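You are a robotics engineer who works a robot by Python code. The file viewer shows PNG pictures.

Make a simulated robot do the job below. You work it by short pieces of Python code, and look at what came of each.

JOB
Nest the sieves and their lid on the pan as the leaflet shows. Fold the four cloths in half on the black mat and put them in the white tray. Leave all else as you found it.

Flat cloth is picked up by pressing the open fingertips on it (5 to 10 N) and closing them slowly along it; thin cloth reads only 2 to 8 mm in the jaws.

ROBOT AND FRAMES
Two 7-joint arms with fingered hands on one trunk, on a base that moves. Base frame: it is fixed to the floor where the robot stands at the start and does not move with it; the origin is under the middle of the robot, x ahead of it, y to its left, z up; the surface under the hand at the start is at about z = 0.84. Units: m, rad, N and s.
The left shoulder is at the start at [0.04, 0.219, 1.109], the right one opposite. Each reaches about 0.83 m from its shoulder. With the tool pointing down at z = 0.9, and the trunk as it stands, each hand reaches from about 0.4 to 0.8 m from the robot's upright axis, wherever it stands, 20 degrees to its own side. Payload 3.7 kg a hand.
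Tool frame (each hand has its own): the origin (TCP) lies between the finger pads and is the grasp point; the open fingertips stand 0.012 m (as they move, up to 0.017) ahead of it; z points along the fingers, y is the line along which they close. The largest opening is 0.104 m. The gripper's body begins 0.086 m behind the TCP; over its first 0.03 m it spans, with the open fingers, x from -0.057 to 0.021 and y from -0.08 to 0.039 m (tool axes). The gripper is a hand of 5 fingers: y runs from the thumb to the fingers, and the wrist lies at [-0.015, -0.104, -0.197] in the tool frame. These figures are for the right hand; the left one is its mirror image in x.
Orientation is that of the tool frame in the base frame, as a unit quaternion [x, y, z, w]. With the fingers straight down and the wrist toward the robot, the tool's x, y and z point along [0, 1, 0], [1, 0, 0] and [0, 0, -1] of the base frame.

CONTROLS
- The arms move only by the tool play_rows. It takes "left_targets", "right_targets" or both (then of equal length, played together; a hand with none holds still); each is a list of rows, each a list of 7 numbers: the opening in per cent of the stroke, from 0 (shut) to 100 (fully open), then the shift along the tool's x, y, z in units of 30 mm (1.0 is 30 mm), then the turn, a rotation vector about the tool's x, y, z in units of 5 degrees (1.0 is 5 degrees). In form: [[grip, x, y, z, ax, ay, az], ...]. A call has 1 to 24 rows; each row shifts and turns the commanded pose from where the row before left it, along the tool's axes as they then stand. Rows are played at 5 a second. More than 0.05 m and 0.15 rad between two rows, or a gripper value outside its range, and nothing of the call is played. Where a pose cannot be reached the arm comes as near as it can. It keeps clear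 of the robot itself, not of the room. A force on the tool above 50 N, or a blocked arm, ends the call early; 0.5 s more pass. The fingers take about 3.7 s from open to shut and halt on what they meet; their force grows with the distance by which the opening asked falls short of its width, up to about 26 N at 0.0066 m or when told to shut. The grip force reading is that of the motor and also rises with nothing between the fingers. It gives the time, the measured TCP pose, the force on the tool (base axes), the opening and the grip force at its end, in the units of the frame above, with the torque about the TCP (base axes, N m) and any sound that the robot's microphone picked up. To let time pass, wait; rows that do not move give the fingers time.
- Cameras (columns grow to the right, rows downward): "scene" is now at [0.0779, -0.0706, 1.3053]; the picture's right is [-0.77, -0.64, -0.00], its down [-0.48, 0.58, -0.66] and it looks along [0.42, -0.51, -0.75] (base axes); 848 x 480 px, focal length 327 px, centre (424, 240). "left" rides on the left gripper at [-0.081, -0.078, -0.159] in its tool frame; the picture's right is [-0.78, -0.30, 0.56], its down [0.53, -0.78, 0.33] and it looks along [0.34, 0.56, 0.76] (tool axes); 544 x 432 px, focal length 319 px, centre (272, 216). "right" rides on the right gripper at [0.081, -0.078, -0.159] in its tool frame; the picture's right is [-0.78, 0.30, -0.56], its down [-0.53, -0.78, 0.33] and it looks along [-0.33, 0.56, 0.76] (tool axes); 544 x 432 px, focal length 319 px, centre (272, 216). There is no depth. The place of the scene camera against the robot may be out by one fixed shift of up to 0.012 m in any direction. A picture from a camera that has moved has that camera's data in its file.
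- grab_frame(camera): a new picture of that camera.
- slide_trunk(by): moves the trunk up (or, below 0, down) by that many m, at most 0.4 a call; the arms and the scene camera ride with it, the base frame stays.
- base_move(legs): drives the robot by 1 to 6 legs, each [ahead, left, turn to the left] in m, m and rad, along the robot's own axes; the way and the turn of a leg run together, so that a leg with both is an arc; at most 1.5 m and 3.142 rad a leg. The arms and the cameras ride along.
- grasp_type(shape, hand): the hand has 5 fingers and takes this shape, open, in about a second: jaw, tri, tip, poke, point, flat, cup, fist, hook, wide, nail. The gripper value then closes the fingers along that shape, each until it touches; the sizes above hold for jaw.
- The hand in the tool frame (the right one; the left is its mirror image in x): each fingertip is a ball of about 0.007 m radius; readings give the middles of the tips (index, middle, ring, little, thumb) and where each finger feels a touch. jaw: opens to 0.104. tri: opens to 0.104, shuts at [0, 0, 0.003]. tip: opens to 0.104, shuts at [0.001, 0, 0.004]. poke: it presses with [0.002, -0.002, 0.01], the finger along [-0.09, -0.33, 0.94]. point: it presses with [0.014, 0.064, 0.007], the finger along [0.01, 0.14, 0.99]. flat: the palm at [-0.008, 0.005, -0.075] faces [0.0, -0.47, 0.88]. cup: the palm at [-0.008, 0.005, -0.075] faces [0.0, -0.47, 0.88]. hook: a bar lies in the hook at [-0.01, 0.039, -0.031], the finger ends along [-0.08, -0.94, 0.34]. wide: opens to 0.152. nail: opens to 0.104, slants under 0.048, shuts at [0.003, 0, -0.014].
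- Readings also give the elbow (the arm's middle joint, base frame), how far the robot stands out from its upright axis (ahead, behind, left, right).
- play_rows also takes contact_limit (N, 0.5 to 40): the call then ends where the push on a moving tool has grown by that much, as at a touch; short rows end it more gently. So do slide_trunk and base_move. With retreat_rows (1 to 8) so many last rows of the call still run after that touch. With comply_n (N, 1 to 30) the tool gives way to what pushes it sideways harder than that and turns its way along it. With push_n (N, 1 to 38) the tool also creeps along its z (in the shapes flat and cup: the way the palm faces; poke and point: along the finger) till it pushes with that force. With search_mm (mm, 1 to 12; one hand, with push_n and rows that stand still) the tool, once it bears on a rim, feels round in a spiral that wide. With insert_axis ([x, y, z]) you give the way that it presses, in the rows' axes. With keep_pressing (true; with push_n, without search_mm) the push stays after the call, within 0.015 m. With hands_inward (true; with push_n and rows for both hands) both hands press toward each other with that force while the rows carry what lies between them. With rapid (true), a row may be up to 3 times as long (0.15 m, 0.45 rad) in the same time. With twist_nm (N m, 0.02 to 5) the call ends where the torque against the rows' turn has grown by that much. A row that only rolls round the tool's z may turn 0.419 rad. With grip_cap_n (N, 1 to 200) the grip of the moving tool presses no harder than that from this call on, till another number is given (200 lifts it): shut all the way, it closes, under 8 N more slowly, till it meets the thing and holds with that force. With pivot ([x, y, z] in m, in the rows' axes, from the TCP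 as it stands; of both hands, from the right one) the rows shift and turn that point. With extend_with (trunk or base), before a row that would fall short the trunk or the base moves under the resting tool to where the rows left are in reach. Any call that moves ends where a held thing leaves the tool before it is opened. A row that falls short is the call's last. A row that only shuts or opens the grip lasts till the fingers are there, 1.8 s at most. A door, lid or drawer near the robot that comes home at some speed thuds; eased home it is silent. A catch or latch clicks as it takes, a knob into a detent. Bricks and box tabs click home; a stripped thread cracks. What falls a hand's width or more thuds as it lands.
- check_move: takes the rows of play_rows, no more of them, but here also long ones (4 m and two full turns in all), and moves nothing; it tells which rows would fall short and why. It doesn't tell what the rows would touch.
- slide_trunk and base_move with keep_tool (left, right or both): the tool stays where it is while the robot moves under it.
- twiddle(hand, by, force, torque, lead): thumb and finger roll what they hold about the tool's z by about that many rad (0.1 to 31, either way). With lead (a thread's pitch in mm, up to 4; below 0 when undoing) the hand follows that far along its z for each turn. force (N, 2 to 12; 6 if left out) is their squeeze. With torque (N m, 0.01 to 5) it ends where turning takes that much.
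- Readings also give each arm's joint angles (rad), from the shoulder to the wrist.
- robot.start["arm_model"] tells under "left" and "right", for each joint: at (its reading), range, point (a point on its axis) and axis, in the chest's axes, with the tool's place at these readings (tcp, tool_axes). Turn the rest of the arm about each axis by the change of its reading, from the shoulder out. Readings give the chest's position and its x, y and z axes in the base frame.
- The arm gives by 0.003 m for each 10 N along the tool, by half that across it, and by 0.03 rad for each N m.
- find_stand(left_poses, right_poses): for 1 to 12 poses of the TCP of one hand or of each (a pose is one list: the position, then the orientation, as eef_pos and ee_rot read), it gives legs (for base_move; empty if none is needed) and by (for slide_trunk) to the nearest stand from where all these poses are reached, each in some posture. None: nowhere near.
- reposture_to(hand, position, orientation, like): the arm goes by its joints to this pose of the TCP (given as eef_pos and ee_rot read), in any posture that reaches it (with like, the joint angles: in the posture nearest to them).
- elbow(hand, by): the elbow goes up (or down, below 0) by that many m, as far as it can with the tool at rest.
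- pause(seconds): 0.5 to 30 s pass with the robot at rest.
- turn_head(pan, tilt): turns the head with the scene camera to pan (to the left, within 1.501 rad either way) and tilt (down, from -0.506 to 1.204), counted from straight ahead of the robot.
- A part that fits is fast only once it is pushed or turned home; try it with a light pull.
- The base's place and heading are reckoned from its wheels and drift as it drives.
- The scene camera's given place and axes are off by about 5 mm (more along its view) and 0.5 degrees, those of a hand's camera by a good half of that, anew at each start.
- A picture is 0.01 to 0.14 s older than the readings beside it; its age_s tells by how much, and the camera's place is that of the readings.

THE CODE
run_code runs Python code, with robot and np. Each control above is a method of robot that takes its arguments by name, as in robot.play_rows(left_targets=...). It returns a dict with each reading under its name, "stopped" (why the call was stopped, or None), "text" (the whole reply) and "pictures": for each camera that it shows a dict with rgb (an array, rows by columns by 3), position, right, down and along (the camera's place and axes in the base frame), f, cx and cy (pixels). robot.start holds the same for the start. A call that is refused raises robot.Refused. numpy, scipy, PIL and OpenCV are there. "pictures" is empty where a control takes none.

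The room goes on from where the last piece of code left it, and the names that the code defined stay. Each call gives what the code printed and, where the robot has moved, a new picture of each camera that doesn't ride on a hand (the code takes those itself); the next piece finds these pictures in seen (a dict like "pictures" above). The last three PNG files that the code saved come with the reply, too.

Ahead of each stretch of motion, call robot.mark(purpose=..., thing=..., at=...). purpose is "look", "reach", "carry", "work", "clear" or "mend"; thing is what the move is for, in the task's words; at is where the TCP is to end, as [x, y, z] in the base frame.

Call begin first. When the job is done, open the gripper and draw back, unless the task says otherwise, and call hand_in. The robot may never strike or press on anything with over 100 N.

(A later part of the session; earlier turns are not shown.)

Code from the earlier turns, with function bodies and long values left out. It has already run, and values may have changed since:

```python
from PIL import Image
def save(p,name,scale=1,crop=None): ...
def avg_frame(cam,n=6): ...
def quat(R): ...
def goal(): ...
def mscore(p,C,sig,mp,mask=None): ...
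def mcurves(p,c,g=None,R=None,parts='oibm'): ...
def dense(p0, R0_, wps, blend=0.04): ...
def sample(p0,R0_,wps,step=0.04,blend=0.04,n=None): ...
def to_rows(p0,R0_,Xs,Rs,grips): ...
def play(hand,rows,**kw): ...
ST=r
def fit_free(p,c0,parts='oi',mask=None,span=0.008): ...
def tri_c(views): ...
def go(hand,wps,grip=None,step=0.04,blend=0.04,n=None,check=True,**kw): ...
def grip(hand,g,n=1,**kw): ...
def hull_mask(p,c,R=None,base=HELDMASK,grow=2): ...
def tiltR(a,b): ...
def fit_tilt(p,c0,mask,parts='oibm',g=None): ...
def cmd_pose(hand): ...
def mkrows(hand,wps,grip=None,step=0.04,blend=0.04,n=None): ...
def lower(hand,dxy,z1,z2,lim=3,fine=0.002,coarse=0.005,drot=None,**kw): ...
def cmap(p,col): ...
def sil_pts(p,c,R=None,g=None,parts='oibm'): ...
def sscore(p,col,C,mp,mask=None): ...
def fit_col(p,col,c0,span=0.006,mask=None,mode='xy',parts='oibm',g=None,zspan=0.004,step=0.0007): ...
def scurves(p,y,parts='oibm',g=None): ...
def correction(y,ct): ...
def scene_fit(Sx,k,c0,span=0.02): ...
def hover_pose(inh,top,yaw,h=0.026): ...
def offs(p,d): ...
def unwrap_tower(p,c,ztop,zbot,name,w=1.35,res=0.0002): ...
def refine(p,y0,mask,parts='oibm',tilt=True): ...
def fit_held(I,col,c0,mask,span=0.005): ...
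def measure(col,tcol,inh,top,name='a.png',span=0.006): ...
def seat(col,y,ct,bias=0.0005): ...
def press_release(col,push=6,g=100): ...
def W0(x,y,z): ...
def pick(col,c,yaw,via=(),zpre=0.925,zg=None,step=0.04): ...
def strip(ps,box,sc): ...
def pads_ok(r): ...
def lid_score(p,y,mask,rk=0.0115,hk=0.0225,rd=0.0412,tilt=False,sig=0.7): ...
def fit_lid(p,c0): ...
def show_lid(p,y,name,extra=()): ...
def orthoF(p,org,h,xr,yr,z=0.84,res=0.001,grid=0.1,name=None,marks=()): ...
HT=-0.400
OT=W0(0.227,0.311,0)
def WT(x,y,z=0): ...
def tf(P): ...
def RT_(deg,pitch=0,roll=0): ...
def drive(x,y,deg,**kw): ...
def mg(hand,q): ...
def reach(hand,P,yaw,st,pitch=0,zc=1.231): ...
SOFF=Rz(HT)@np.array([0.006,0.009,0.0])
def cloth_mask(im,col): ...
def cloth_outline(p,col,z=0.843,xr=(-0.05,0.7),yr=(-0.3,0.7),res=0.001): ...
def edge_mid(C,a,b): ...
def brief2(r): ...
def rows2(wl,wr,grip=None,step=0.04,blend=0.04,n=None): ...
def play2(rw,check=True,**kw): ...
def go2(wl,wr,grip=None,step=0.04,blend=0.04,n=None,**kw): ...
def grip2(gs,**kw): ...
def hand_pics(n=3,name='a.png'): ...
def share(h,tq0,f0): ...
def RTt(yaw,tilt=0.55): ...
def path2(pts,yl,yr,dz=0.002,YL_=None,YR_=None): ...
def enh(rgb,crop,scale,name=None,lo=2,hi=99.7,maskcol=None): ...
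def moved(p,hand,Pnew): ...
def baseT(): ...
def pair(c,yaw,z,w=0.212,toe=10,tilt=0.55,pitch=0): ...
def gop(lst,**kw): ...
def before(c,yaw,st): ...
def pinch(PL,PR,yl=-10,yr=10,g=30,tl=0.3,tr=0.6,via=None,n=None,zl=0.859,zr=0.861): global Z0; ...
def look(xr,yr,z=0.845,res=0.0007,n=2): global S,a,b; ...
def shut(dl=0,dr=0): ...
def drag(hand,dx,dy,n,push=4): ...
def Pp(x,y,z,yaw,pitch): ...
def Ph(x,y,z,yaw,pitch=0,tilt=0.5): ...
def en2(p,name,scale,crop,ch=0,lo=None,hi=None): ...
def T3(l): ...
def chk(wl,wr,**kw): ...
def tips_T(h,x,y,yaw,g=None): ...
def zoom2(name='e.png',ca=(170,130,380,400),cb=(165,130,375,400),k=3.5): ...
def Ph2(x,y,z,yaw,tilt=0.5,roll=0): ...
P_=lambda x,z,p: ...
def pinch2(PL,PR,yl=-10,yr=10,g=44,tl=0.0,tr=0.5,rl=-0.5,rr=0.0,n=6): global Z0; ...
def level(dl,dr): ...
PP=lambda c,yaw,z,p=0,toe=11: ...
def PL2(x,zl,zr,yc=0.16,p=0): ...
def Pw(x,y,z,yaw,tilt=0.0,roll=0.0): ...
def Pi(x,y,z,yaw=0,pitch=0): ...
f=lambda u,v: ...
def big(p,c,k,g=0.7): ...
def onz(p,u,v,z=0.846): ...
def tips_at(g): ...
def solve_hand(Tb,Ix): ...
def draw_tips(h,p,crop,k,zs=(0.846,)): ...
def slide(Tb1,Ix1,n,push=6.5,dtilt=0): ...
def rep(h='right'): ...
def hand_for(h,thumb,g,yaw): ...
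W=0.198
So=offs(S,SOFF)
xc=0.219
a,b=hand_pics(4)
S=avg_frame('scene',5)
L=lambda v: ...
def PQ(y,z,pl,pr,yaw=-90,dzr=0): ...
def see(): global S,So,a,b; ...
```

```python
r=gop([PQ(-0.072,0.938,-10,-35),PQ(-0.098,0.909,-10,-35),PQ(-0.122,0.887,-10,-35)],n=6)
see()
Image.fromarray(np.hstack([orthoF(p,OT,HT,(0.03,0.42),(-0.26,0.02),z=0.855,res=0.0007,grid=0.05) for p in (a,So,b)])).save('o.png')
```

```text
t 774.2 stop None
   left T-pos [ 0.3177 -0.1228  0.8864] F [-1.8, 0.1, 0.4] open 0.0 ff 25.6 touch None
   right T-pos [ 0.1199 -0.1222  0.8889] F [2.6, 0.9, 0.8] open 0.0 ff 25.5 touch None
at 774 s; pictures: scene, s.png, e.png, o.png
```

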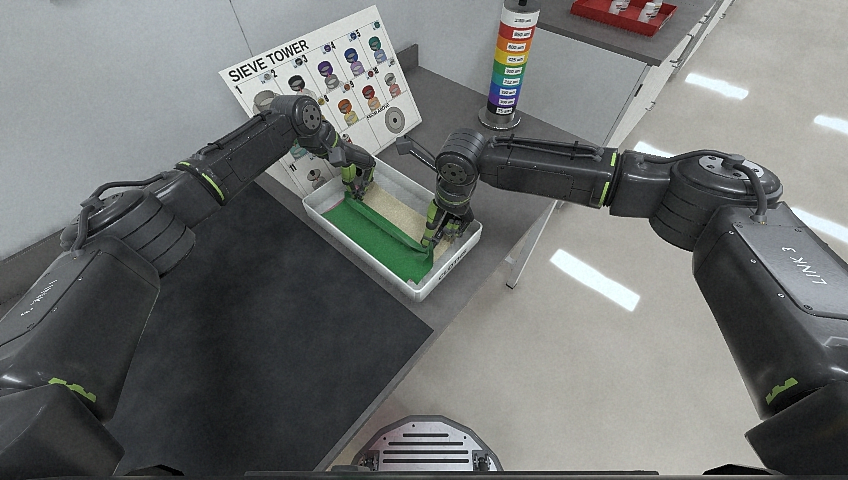

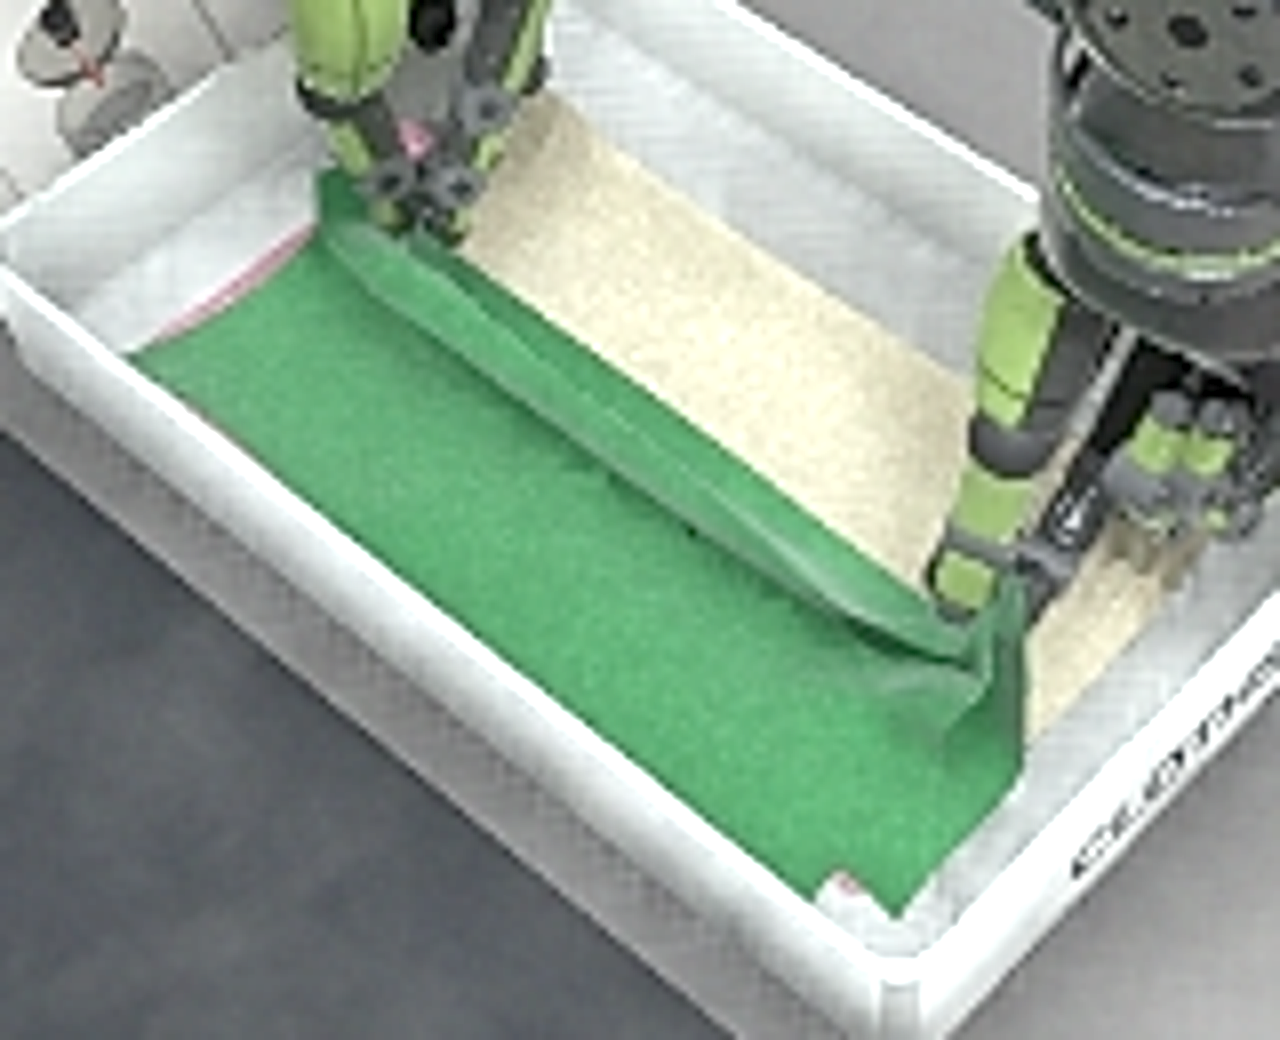

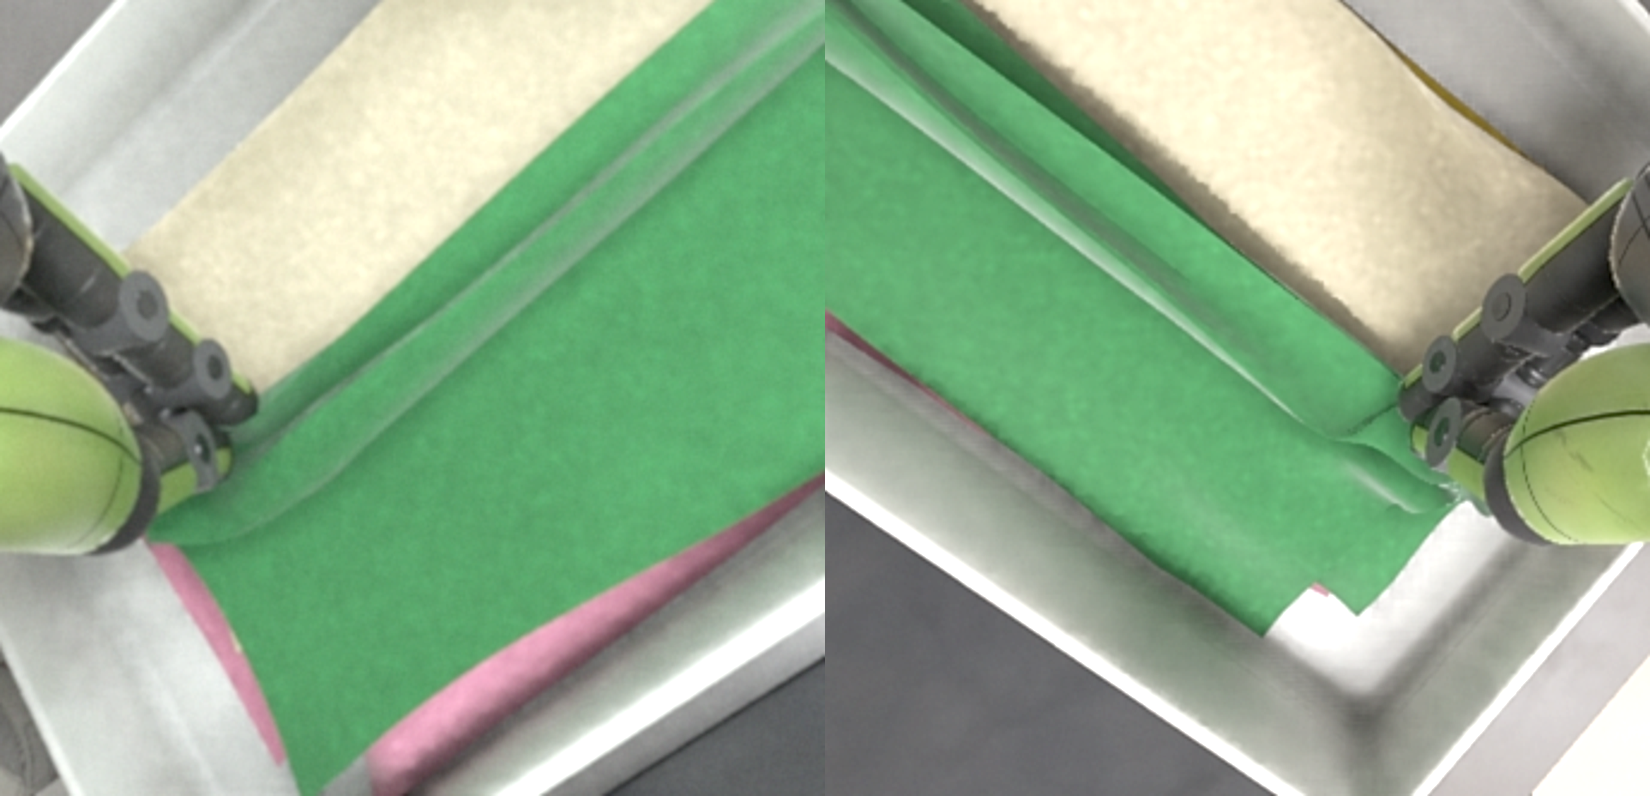

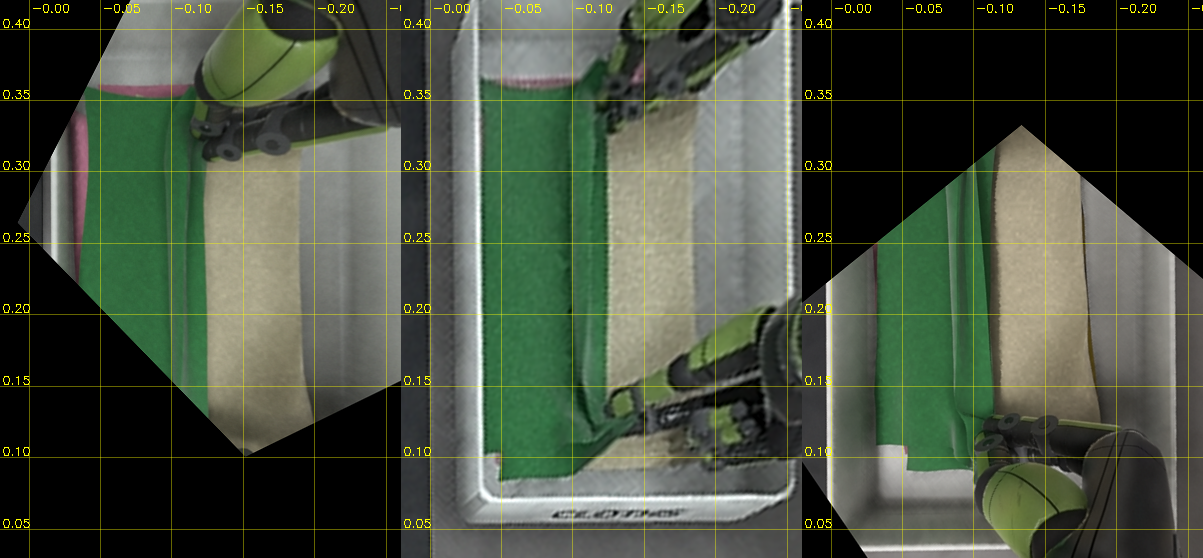

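```python
robot.mark(purpose="carry",thing="green cloth",at=list(map(float,WT(xc-W/2,-0.14,0.876))))
r=gop([PQ(-0.133,0.880,-9,-28),PQ(-0.141,0.875,-8,-22,dzr=-0.001)],n=3,contact_limit=3)
see()
Image.fromarray(np.hstack([orthoF(p,OT,HT,(0.03,0.42),(-0.26,0.02),z=0.855,res=0.0007,grid=0.05) for p in (a,So,b)])).save('o.png')
```

```text
t 775.6 stop None
   left T-pos [ 0.3181 -0.142   0.875 ] F [-1.8, 0.4, 0.6] open 0.0 ff 25.6 touch None
   right T-pos [ 0.1203 -0.1415  0.8765] F [3.0, 1.1, 0.8] open 0.0 ff 26.1 touch None
at 776 s; pictures: scene, s.png, e.png, o.png
```

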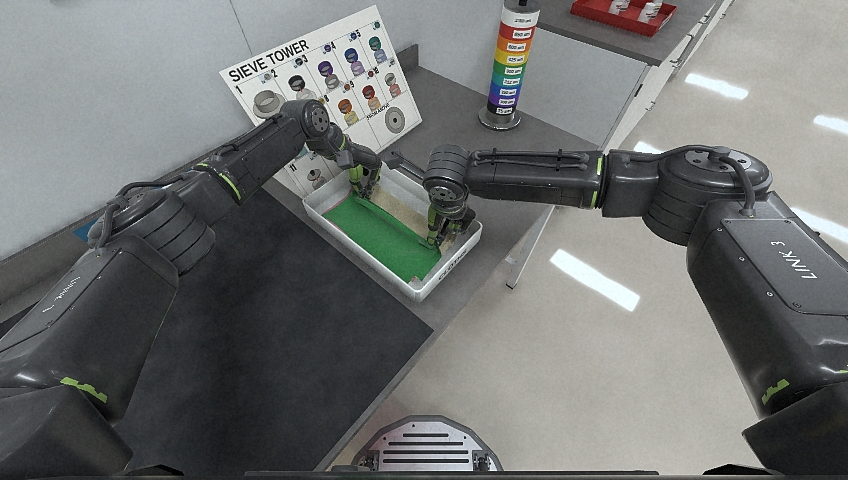

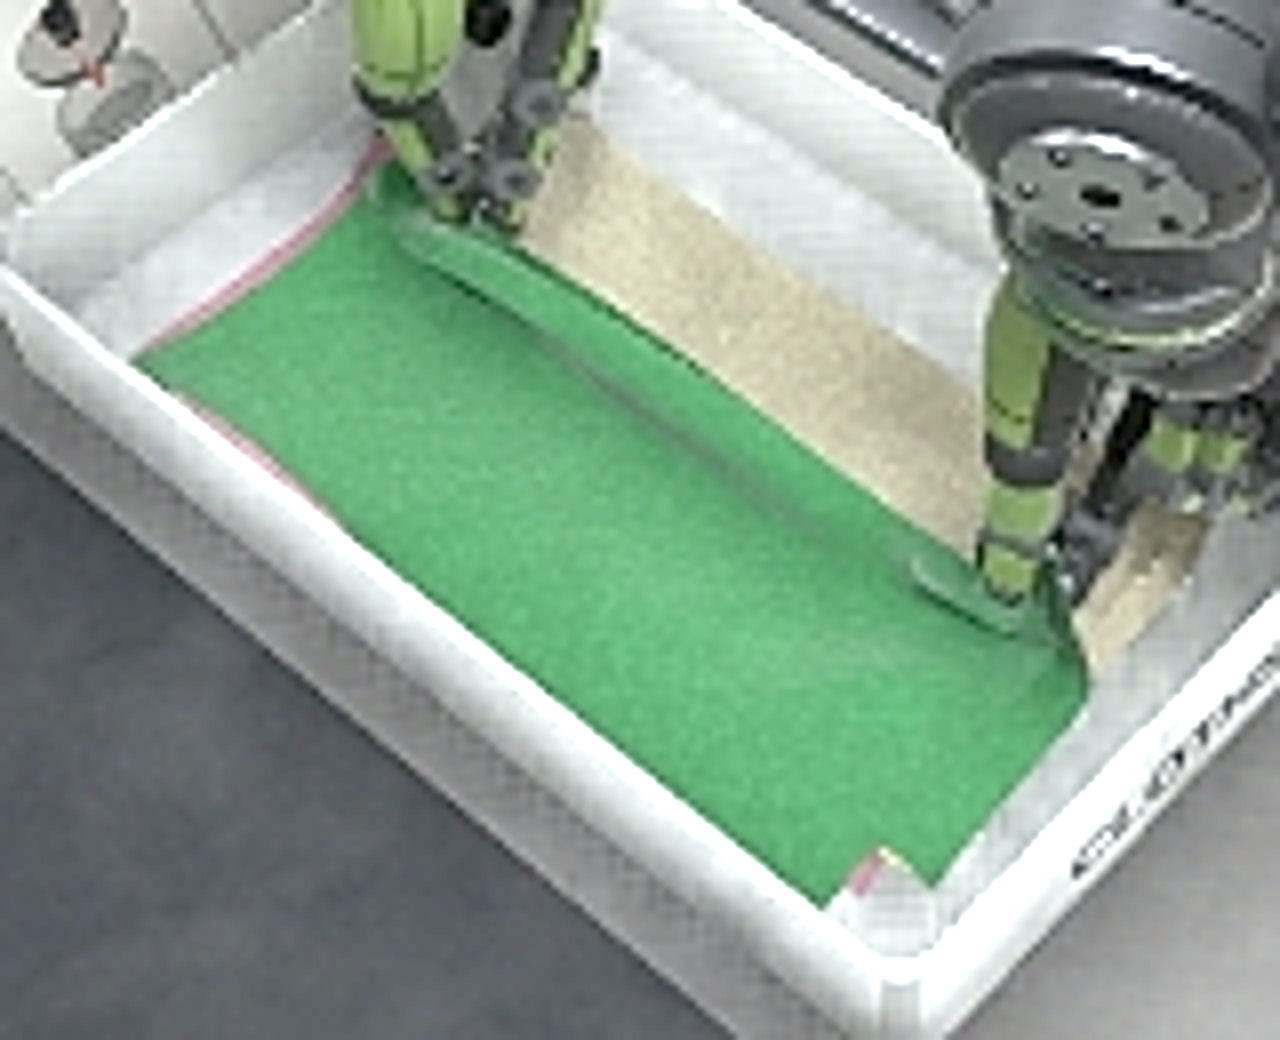

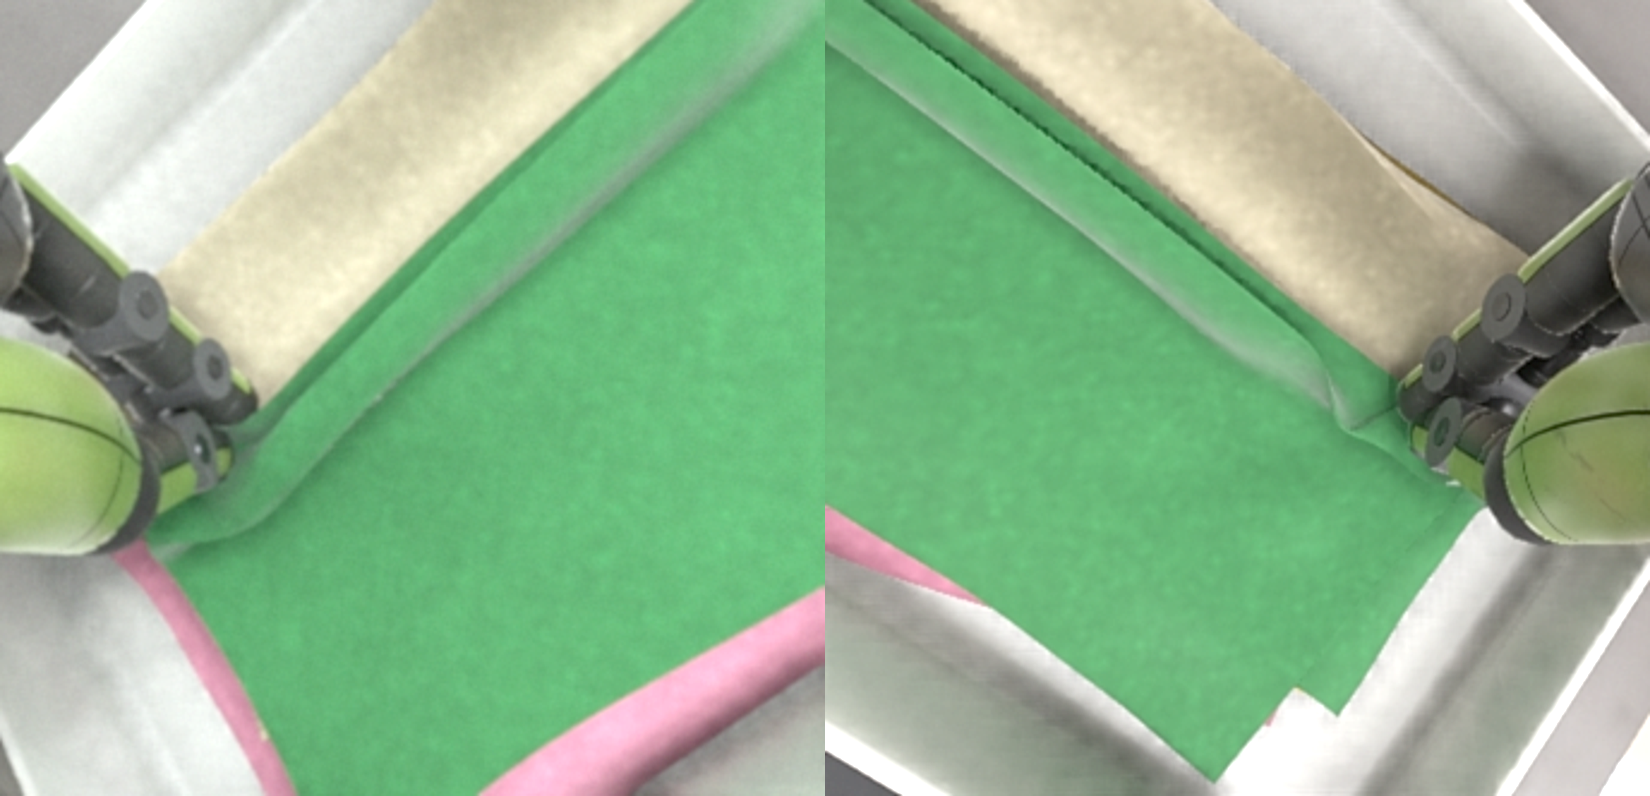

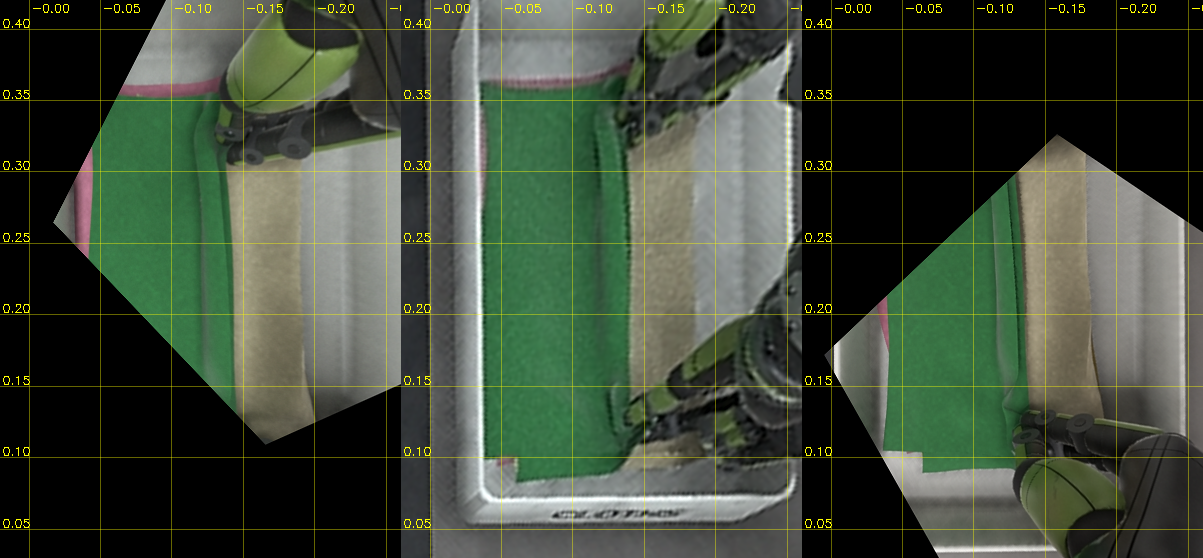

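```python
robot.mark(purpose="clear",thing="green cloth",at=list(map(float,WT(xc-W/2,-0.14,0.98))))
r=grip2([20])
see()
Image.fromarray(np.hstack([orthoF(p,OT,HT,(0.03,0.42),(-0.26,0.02),z=0.855,res=0.0007,grid=0.05) for p in (a,So,b)])).save('o.png')
```

```text
t 777.5 stop None
   left T-pos [ 0.3186 -0.1411  0.8752] F [0.5, -0.8, 0.7] open 0.0209 ff 0.0 touch None
   right T-pos [ 0.1197 -0.1412  0.8763] F [0.4, 2.0, 0.6] open 0.0229 ff 0.0 touch None
at 778 s; pictures: scene, s.png, e.png, o.png
```

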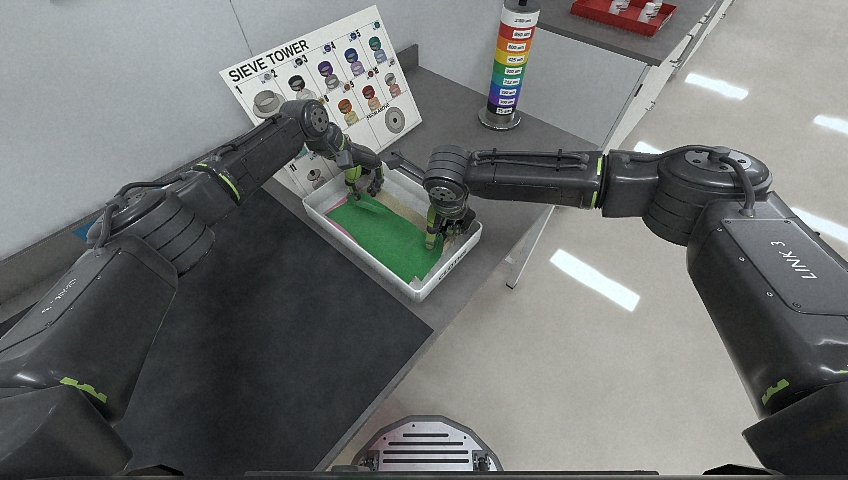

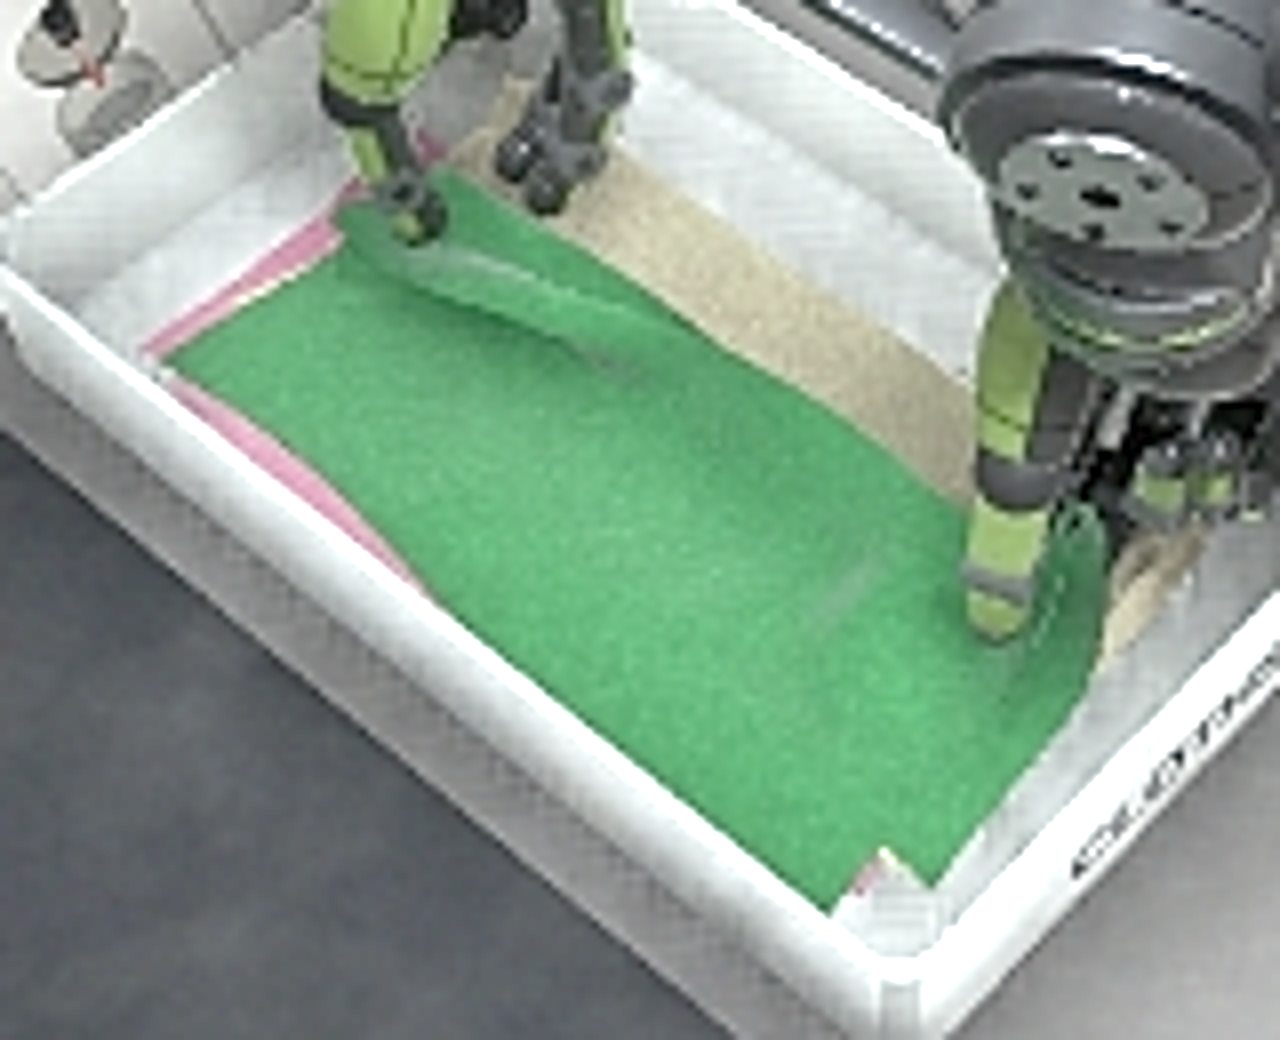

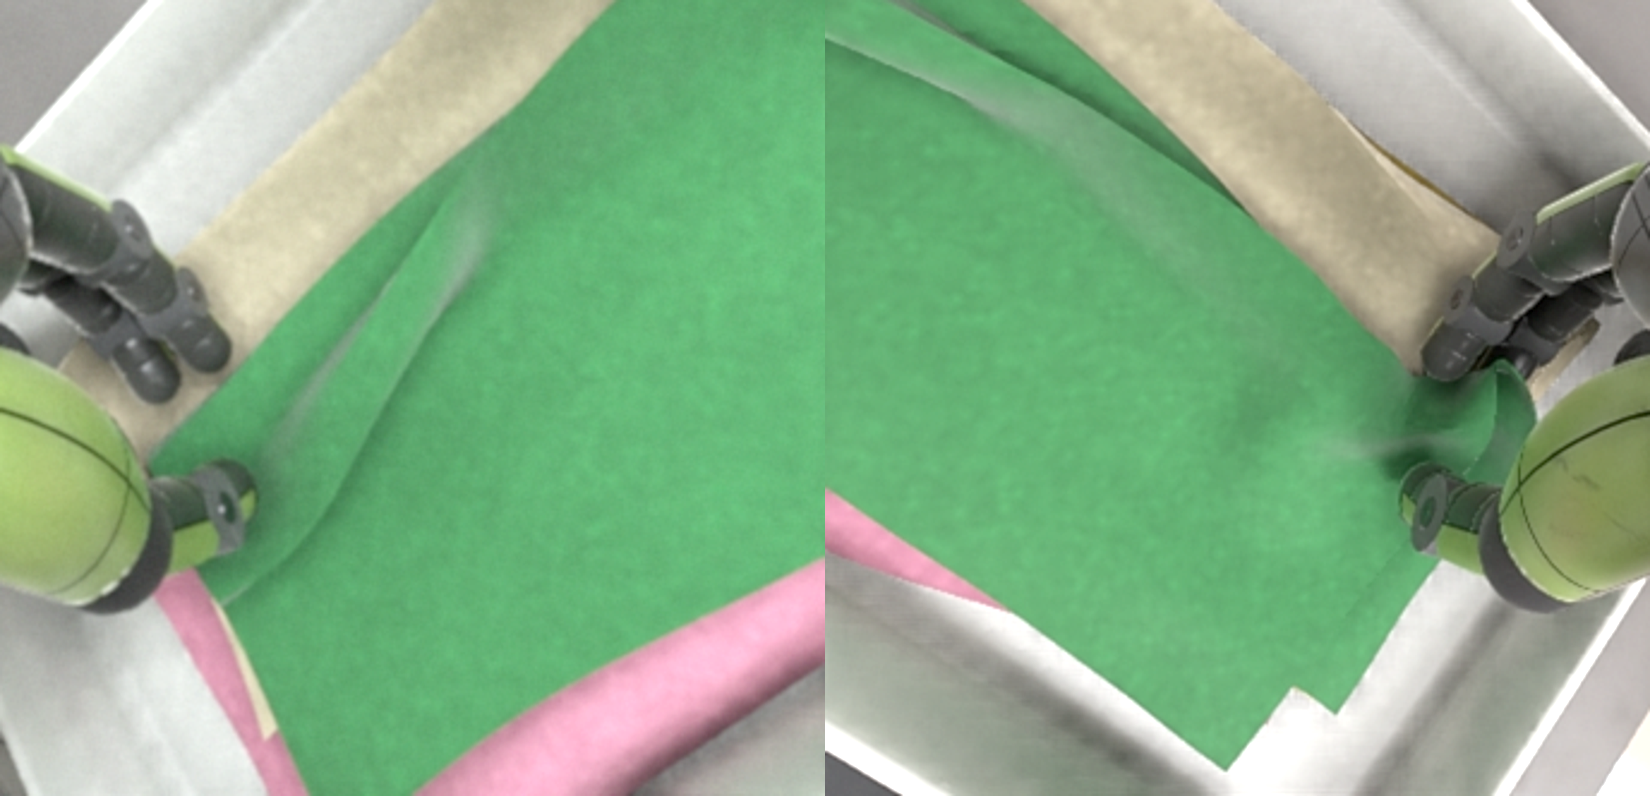

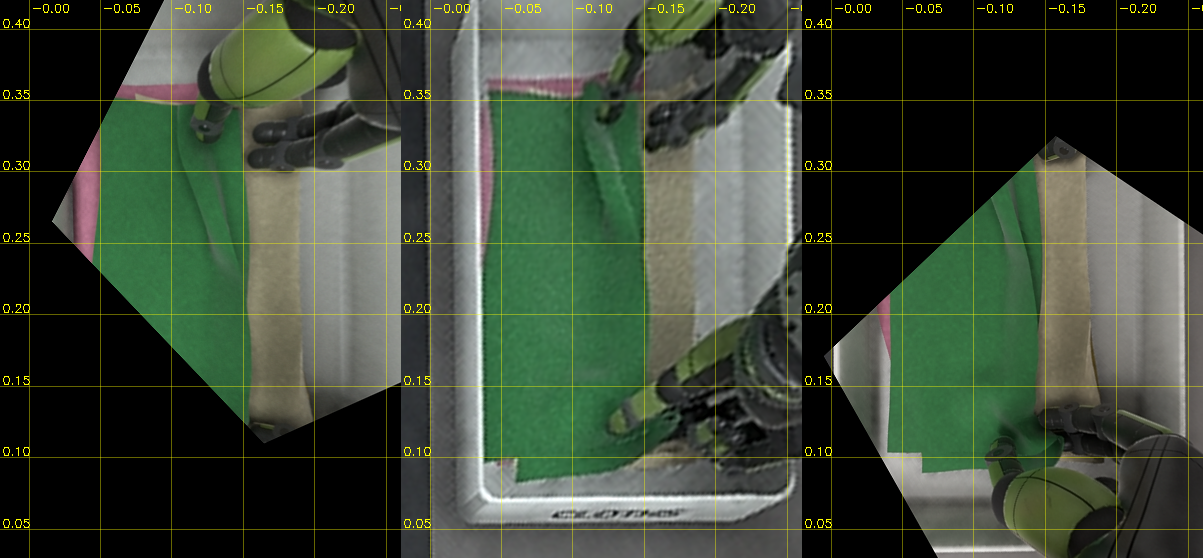

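```python
wl=[PP((xc,-0.145),-90,0.890,-6)[0],PP((xc+0.005,-0.135),-90,0.93,-2)[0],PP((xc+0.01,-0.105),-90,0.975,0)[0]]
wr=[PP((xc,-0.153),-90,0.887,-12)[1],PP((xc-0.005,-0.148),-90,0.93,-4)[1],PP((xc-0.03,-0.125),-90,0.975,0)[1]]
r=go2(wl,wr,grip=lambda f:20+45*max(0,(f-0.35)/0.65),n=6,blend=0.015)
see()
Image.fromarray(np.hstack([orthoF(p,OT,HT,(0.03,0.42),(-0.26,0.02),z=0.857,res=0.0007,grid=0.05) for p in (a,So,b)])).save('o.png')
Image.fromarray(np.hstack([big(a,(200,30,544,400),2.4,0.8),big(b,(0,30,344,400),2.4,0.8)])).save('e.png')
```

```text
t 779.2 stop None
   left T-pos [ 0.3279 -0.1044  0.9749] F [0.6, -0.7, 0.7] open 0.0676 ff 0.1 touch None
   right T-pos [ 0.0895 -0.1252  0.9771] F [0.5, 1.9, 0.4] open 0.0655 ff 0.1 touch None
at 779 s; pictures: scene, s.png, o.png, e.png
```

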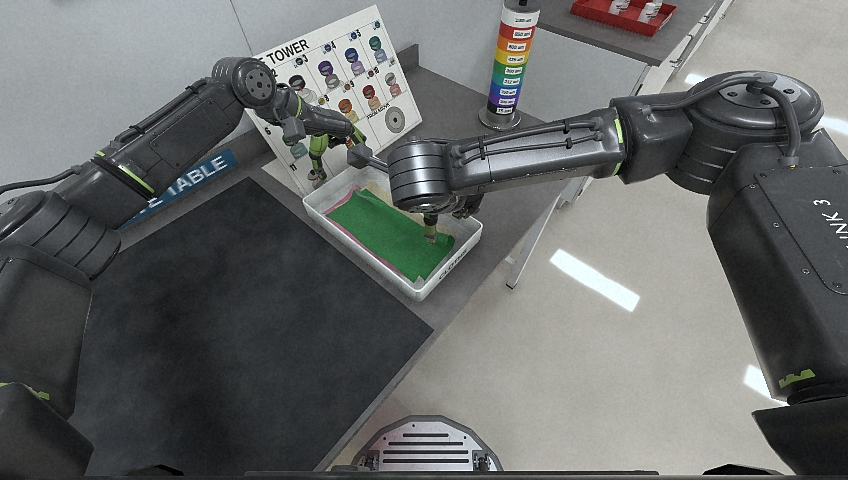

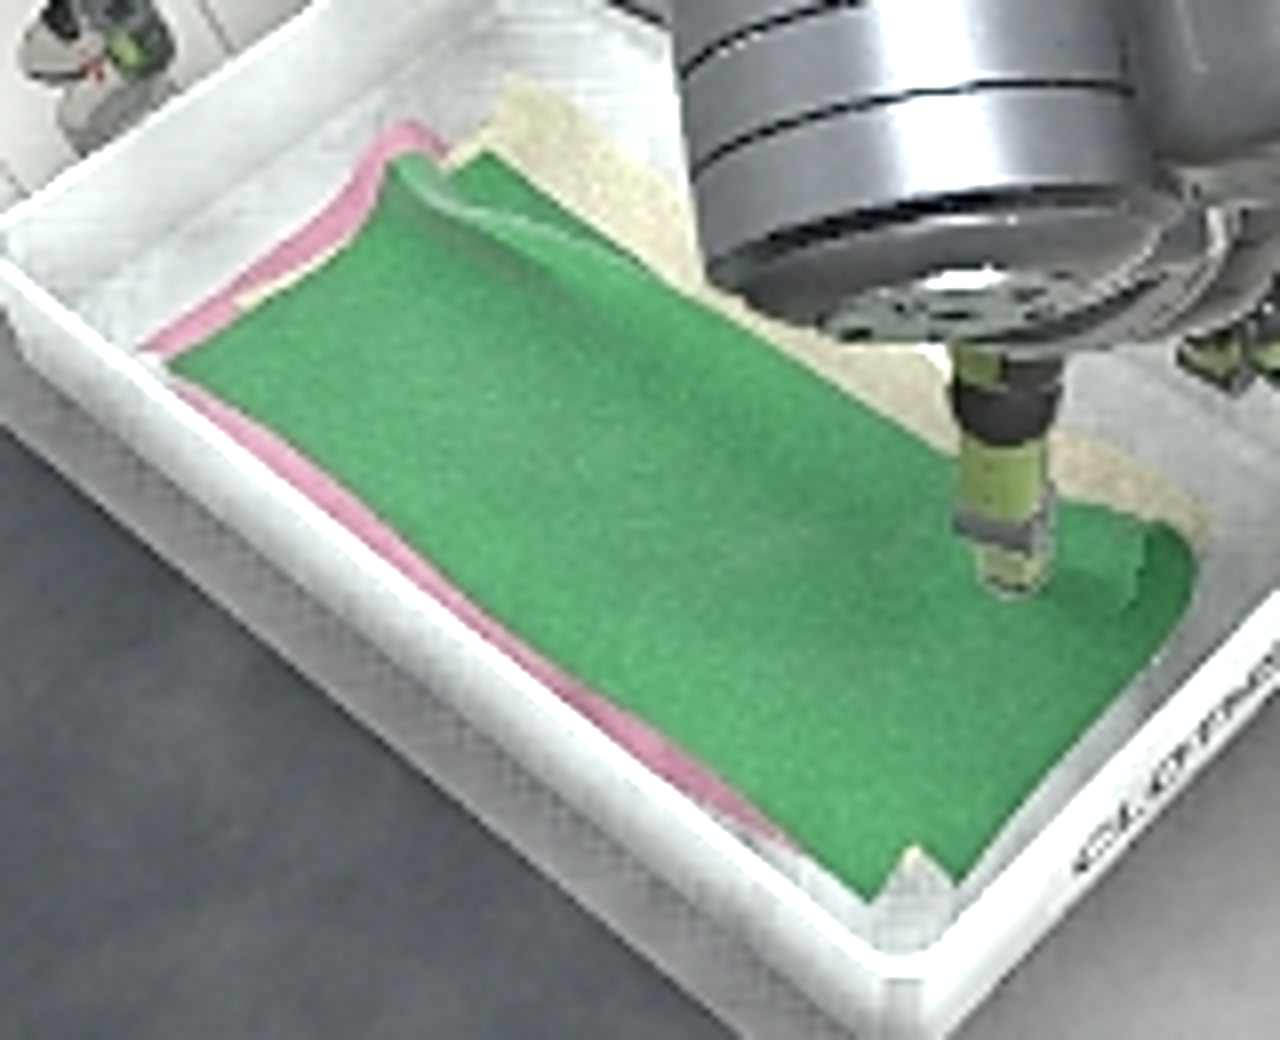

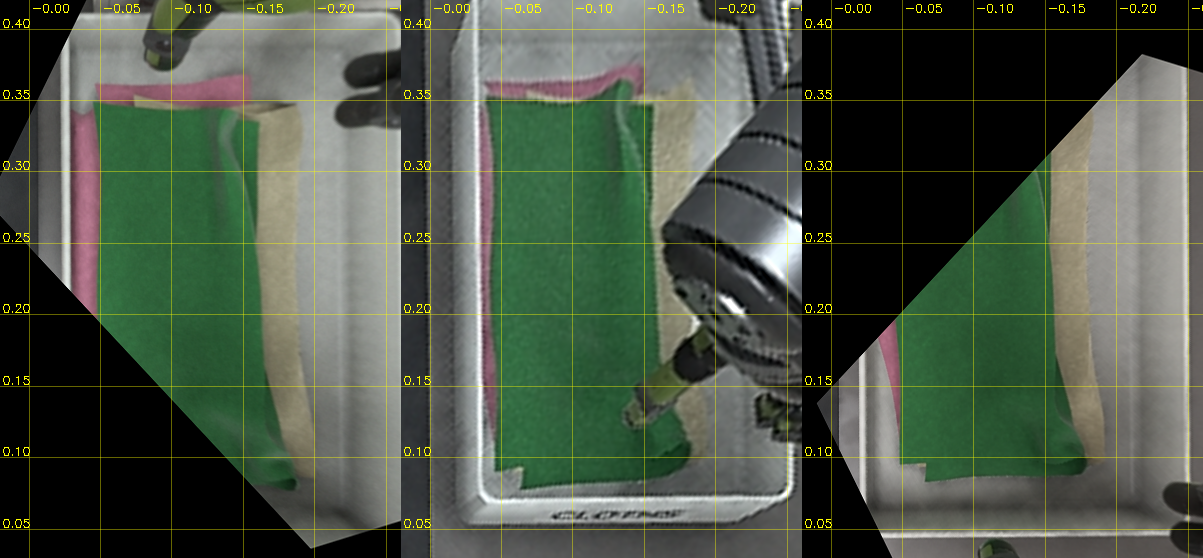

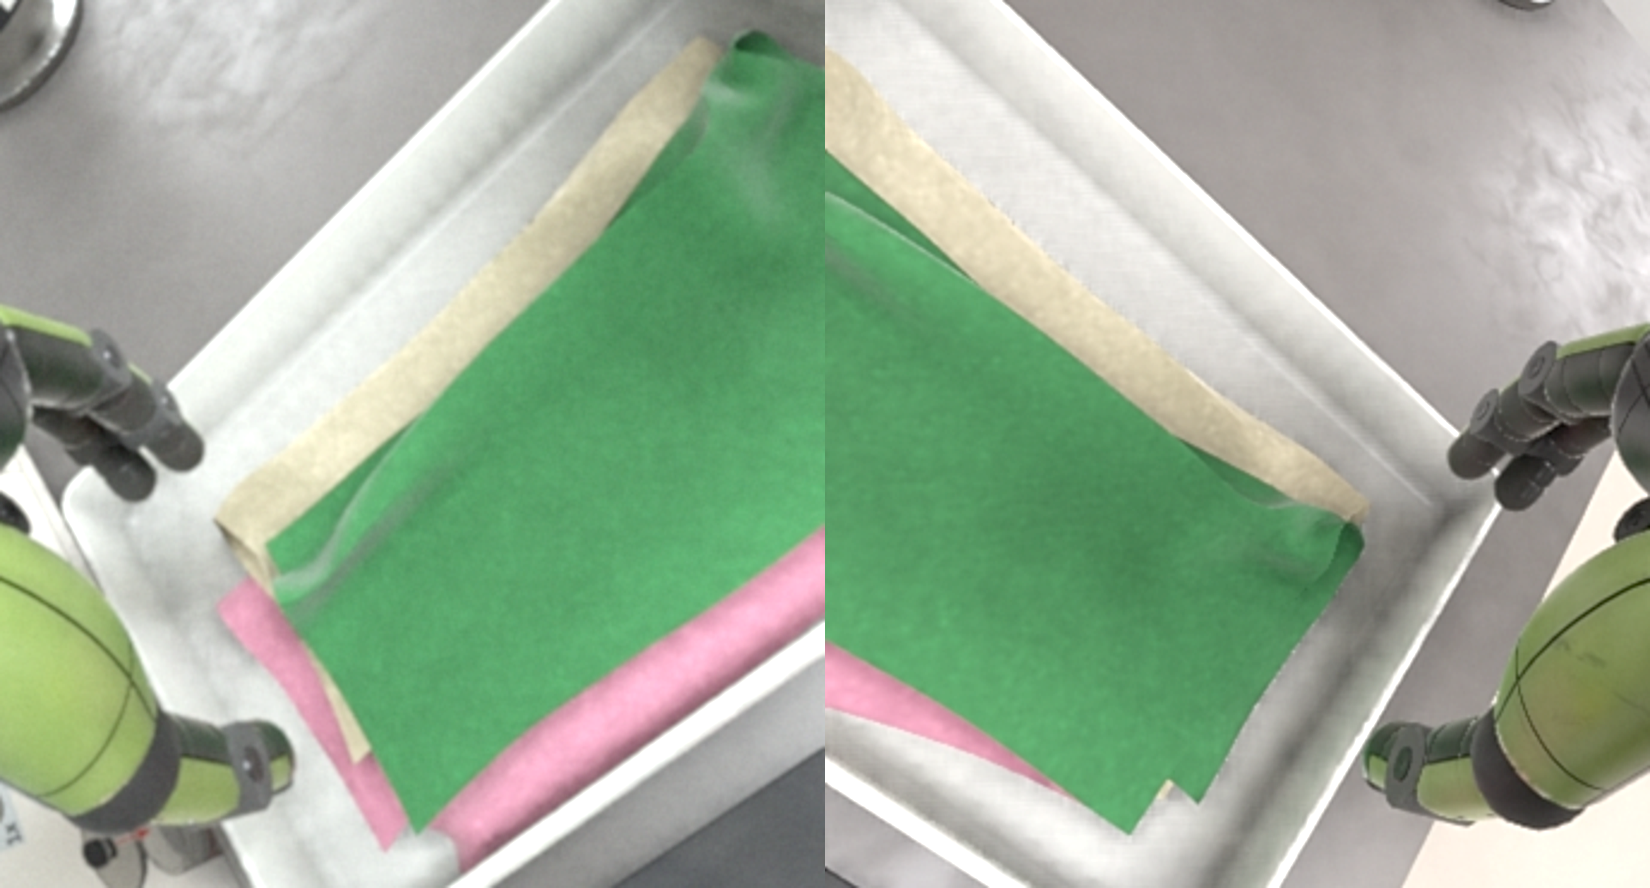

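```python
Pl=Ph(0.22,0.10,1.02,-62,0,0.3); Pr=Ph(-0.03,-0.20,1.02,-62,0,0.3)
robot.mark(purpose="clear",thing="white tray",at=list(map(float,Pr[0])))
r=go2([Pl],[Pr],grip=100)
S=avg_frame('scene',6); So=offs(S,SOFF)
Image.fromarray(big(S,(290,130,500,310),6,0.85)).save('s.png')
save(S,'t.png',7,(450,0,580,145))
print(tf(np.array(ST['right_elbow'])).round(3), ST['left_opening'],ST['right_opening'])
```

```text
t 781.3 stop None
   left T-pos [0.2206 0.1003 1.0202] F [0.3, -1.0, 0.4] open 0.096 ff 0.1 touch None
   right T-pos [-0.0301 -0.2006  1.0198] F [0.6, 1.9, 0.4] open 0.0986 ff 0.0 touch None
[-0.347 -0.256  1.267] 0.096 0.0986
at 784 s; pictures: scene, s.png, t.png
```

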